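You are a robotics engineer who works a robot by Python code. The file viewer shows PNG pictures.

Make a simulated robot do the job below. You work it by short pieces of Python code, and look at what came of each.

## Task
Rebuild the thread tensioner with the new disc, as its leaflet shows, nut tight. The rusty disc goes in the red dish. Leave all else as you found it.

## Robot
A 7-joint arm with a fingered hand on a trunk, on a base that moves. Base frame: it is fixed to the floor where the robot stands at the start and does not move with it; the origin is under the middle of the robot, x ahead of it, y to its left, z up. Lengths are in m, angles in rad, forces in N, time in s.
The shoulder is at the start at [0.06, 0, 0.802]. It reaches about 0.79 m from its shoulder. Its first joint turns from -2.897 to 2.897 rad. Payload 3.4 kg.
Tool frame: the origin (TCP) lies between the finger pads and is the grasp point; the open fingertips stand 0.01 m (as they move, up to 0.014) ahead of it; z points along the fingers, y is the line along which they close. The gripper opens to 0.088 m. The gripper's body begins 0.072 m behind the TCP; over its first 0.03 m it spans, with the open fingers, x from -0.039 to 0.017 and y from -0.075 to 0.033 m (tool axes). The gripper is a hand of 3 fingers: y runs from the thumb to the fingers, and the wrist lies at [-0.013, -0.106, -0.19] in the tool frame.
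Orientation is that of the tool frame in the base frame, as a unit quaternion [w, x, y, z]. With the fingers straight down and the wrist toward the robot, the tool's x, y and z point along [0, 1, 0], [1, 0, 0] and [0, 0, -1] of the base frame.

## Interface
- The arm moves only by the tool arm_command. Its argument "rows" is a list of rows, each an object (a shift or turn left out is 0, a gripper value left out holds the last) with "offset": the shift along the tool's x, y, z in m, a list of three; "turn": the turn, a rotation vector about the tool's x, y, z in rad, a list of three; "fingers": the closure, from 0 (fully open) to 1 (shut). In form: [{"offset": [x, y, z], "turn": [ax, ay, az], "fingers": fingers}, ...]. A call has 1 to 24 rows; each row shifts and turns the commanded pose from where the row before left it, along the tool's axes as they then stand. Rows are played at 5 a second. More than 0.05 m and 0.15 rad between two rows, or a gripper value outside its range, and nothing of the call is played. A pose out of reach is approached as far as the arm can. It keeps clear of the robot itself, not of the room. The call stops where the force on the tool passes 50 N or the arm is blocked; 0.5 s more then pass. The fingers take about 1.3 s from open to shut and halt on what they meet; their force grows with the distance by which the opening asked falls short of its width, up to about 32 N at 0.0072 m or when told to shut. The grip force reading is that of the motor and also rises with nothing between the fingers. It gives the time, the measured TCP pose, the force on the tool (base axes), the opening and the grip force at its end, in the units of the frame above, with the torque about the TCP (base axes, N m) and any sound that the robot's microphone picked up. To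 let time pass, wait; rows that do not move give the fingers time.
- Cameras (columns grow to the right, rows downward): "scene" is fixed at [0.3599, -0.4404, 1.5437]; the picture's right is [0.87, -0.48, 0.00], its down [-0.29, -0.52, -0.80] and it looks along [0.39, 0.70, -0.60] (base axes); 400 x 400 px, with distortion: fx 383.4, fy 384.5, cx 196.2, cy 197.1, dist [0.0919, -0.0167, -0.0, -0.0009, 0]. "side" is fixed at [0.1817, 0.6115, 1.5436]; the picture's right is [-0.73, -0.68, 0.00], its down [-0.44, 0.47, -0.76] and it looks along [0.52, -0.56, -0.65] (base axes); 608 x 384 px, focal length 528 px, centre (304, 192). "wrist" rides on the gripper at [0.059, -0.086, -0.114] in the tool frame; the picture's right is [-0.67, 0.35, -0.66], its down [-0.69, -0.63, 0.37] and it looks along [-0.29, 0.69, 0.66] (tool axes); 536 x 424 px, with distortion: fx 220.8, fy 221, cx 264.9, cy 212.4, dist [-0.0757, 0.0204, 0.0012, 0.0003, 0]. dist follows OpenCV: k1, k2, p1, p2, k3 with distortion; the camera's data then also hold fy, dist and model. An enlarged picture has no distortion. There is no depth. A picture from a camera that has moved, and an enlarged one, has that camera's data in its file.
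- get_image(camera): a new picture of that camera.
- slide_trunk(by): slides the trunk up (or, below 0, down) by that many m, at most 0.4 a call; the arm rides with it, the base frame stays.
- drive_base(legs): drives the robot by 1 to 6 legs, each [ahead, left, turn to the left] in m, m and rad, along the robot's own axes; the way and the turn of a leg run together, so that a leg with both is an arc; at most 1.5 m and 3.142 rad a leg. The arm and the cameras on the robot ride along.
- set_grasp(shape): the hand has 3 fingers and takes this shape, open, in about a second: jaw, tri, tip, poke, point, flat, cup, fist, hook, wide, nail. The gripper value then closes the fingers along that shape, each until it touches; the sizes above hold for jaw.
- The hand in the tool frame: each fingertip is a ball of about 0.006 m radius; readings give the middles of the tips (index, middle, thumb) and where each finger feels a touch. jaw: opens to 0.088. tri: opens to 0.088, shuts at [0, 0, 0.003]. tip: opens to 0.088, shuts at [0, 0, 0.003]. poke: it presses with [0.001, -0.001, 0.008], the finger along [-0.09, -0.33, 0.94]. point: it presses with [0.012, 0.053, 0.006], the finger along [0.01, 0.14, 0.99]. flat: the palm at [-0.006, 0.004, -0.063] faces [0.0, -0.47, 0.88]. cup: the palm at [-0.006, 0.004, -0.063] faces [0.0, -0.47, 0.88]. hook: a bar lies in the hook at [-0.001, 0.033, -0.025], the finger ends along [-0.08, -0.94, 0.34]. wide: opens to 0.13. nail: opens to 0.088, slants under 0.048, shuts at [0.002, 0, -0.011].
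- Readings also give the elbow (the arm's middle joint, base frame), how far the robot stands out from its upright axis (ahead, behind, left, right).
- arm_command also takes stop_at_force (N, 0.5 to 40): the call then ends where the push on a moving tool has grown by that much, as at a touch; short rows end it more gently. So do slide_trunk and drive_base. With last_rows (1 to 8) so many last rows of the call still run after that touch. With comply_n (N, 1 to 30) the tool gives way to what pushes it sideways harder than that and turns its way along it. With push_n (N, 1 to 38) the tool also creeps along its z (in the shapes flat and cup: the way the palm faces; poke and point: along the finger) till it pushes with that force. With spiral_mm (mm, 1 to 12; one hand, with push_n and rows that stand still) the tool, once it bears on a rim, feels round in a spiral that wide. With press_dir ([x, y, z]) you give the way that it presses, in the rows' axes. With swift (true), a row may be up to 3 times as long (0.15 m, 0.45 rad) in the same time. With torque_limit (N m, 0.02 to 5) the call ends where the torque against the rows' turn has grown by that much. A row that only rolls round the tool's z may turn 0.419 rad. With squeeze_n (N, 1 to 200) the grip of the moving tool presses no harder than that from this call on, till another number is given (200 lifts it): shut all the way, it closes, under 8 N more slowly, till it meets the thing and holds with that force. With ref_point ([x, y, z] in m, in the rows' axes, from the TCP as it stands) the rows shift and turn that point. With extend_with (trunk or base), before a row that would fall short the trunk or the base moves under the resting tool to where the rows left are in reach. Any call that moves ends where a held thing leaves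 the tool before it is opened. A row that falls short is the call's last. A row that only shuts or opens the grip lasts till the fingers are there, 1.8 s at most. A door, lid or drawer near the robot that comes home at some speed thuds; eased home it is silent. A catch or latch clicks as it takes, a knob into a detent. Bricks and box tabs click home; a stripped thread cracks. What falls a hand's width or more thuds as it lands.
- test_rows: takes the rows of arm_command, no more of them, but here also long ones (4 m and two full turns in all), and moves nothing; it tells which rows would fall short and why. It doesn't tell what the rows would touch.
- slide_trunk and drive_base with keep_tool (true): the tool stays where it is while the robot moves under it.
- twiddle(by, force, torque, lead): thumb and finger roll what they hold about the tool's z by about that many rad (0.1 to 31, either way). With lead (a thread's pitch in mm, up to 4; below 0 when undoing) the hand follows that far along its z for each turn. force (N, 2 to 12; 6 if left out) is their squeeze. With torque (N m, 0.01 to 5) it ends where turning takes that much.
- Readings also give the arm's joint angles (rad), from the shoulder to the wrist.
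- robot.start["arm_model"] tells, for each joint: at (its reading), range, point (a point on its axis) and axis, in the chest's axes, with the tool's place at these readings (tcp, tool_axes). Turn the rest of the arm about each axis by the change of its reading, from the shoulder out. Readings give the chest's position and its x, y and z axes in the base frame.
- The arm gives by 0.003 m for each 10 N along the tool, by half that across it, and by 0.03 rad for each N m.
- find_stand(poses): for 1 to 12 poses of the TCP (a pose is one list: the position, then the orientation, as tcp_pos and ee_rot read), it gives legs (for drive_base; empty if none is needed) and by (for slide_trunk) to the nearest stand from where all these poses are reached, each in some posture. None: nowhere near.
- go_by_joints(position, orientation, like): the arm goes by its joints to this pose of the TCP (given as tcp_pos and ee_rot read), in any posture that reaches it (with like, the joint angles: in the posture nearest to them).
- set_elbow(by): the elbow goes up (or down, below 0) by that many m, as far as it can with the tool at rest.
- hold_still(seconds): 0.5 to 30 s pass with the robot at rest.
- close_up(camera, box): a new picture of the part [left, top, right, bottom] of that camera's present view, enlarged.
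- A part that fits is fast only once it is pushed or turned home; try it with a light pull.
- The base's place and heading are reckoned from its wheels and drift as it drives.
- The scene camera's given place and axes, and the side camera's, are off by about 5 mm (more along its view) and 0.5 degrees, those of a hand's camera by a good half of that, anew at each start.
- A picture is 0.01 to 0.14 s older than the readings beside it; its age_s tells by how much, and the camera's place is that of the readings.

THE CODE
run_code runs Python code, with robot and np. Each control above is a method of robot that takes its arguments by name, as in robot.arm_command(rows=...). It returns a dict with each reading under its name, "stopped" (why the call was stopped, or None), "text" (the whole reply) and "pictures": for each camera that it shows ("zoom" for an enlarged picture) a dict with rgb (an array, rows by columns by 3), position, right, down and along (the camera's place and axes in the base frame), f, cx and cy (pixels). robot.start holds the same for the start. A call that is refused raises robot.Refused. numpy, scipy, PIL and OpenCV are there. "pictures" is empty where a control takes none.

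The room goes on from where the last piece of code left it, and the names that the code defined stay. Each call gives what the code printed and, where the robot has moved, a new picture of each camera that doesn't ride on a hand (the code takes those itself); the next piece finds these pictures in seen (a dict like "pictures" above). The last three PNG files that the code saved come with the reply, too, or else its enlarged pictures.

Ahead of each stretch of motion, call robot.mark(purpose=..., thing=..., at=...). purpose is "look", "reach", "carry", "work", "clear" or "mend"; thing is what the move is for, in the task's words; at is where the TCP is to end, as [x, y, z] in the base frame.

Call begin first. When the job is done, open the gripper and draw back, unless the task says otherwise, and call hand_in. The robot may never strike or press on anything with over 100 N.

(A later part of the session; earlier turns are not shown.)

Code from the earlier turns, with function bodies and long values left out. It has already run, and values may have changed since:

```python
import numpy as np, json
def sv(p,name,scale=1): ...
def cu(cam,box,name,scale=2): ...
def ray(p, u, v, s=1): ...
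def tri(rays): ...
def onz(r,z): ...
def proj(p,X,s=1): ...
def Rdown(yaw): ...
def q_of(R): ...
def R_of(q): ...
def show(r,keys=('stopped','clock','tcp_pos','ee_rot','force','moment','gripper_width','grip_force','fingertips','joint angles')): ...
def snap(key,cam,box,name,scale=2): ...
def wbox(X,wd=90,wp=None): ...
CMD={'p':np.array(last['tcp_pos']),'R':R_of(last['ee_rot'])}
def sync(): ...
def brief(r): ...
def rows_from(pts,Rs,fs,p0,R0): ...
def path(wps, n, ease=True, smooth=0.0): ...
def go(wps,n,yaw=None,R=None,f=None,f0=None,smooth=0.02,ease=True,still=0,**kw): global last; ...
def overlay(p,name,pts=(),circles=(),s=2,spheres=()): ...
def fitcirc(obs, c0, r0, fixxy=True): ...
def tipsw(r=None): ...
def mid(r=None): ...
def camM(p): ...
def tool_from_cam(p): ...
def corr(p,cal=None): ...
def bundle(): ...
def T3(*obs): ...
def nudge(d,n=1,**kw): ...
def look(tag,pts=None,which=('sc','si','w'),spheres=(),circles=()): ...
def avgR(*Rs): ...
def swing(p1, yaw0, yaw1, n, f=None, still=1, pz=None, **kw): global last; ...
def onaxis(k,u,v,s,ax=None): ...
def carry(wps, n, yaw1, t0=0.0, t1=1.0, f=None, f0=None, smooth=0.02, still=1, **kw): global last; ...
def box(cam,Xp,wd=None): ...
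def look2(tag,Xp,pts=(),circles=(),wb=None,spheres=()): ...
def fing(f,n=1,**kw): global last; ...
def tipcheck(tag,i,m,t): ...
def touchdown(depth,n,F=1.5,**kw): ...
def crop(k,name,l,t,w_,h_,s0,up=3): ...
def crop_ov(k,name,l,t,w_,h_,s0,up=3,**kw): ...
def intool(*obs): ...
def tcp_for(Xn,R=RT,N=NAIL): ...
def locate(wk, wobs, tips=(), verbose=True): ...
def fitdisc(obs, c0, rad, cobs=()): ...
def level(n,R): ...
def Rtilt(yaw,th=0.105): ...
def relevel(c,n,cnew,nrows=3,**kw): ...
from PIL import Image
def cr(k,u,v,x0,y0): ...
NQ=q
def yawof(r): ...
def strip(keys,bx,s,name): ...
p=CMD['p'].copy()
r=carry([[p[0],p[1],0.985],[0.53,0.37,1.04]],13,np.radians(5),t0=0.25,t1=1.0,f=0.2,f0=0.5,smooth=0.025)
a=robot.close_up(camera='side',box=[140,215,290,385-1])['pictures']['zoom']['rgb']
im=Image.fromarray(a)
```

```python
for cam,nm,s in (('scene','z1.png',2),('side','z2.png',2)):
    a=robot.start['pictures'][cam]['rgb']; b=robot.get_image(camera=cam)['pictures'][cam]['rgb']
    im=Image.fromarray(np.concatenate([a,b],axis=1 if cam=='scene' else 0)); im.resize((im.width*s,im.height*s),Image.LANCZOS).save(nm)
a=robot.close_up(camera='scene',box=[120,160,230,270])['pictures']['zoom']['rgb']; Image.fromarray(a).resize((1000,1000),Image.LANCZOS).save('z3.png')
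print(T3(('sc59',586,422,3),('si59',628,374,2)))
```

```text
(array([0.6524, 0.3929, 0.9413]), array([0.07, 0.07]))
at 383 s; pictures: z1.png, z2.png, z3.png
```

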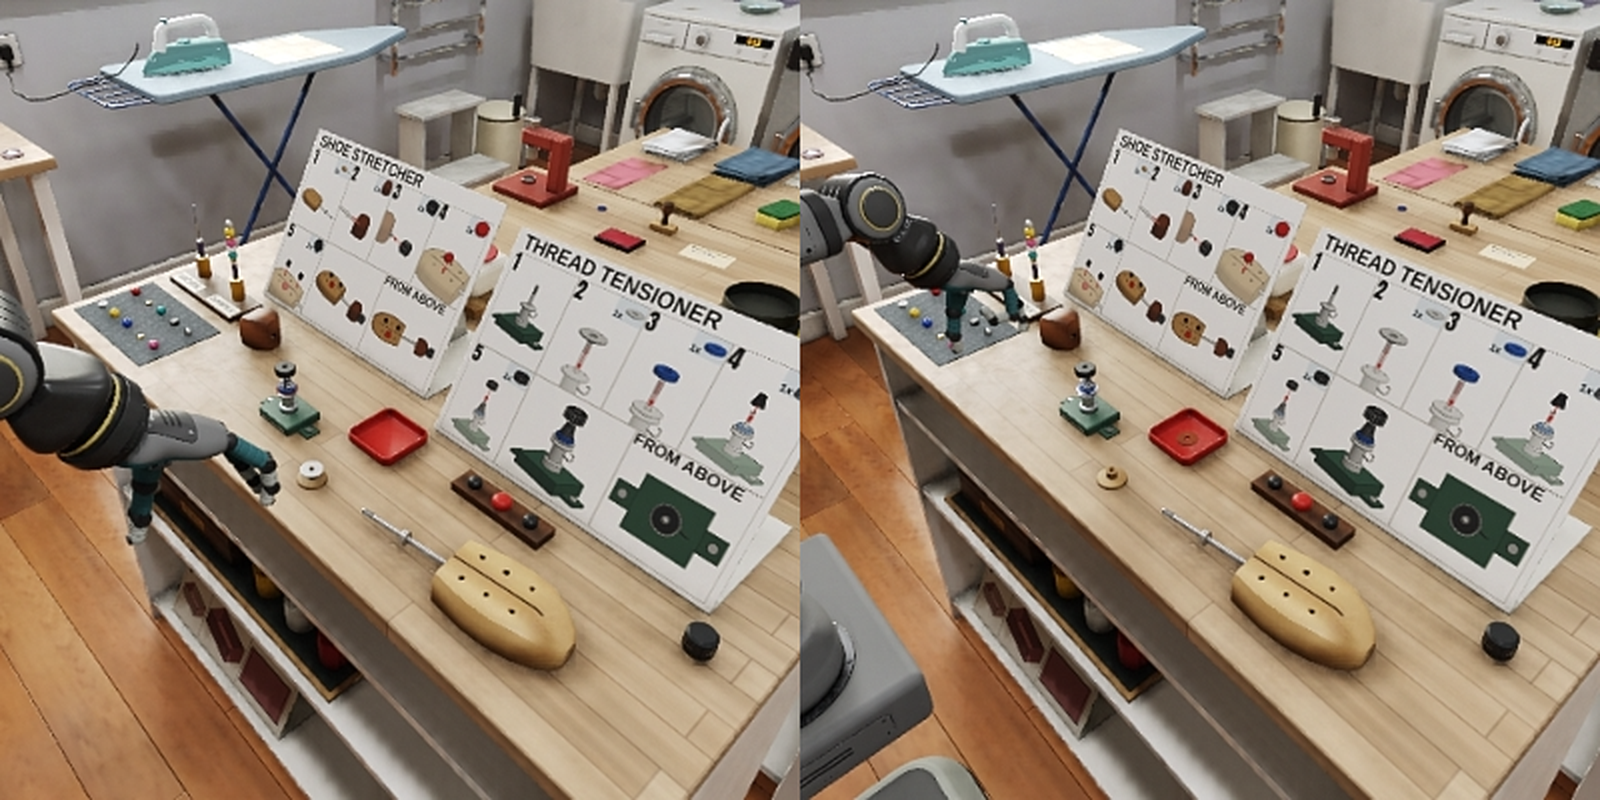

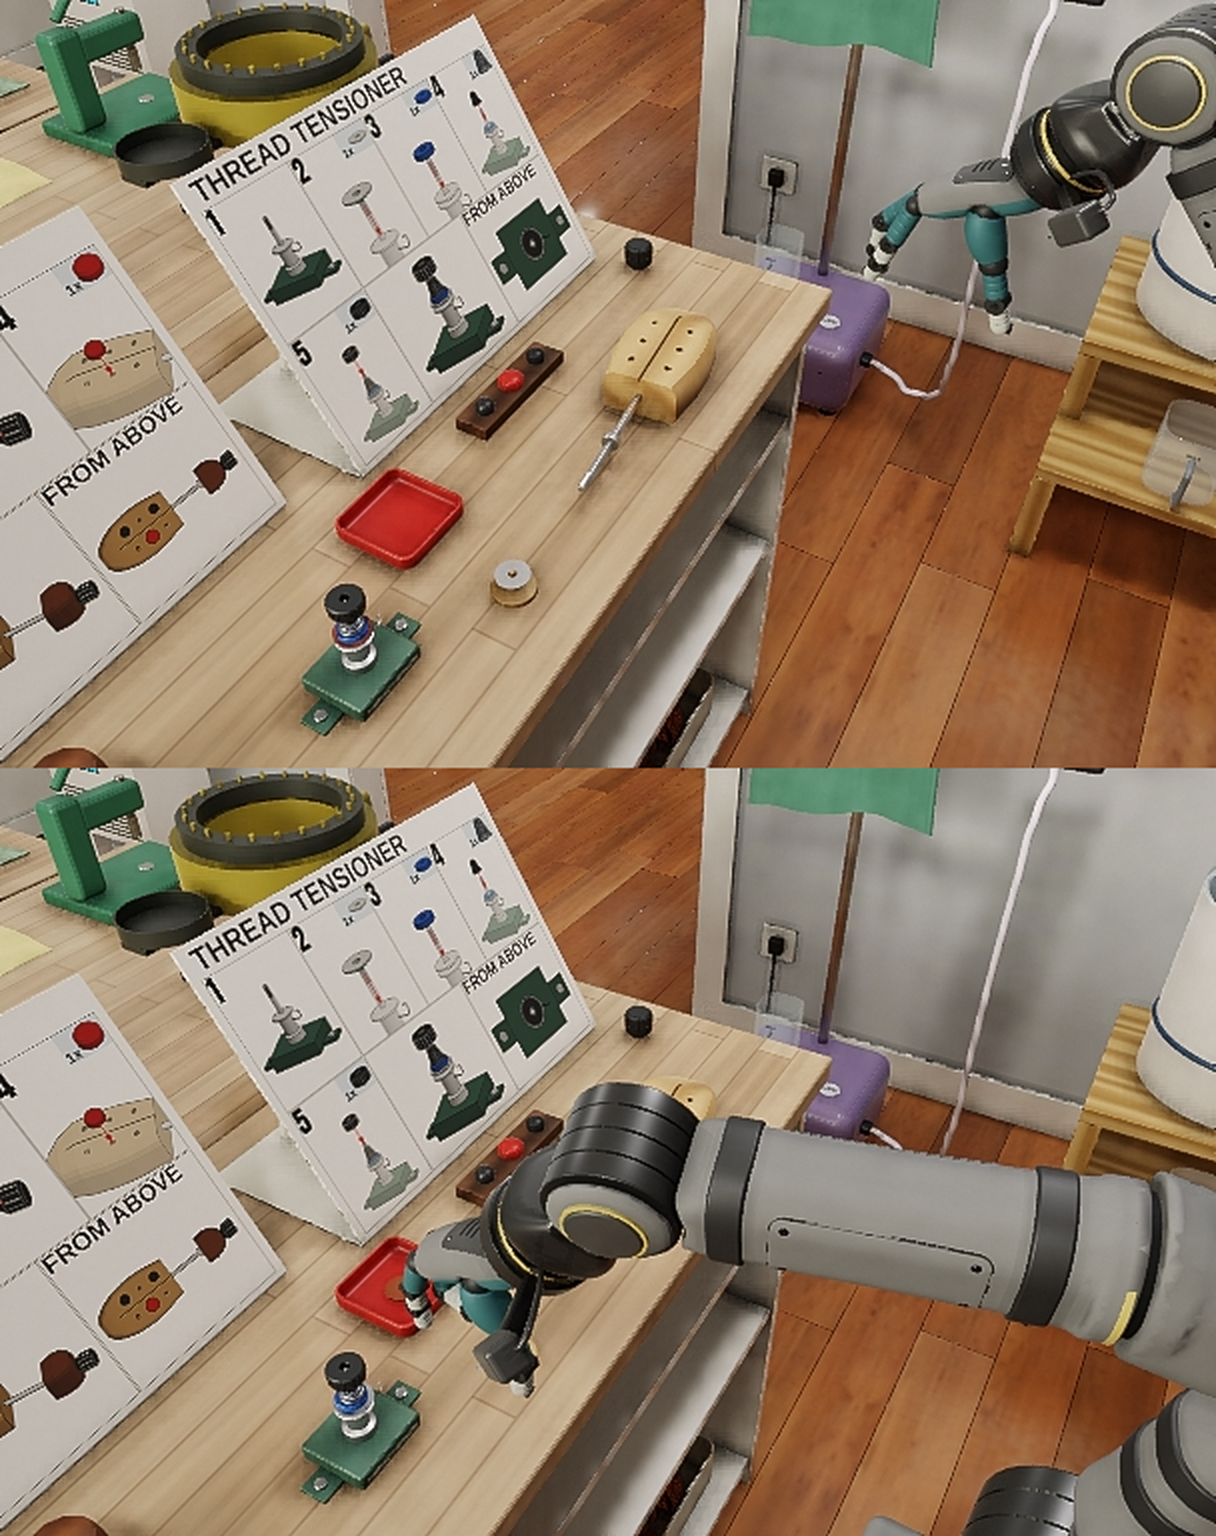

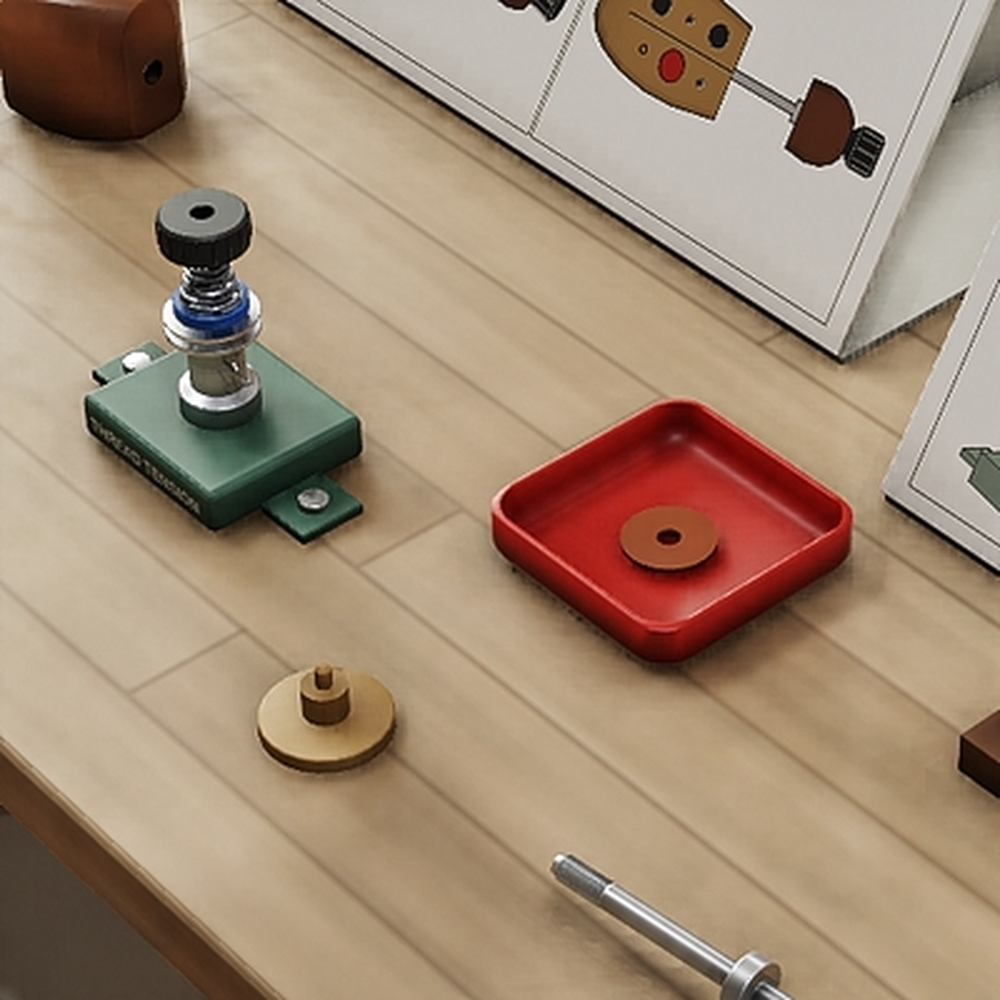

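Request:
hand_in()

```text
Handed in.
```

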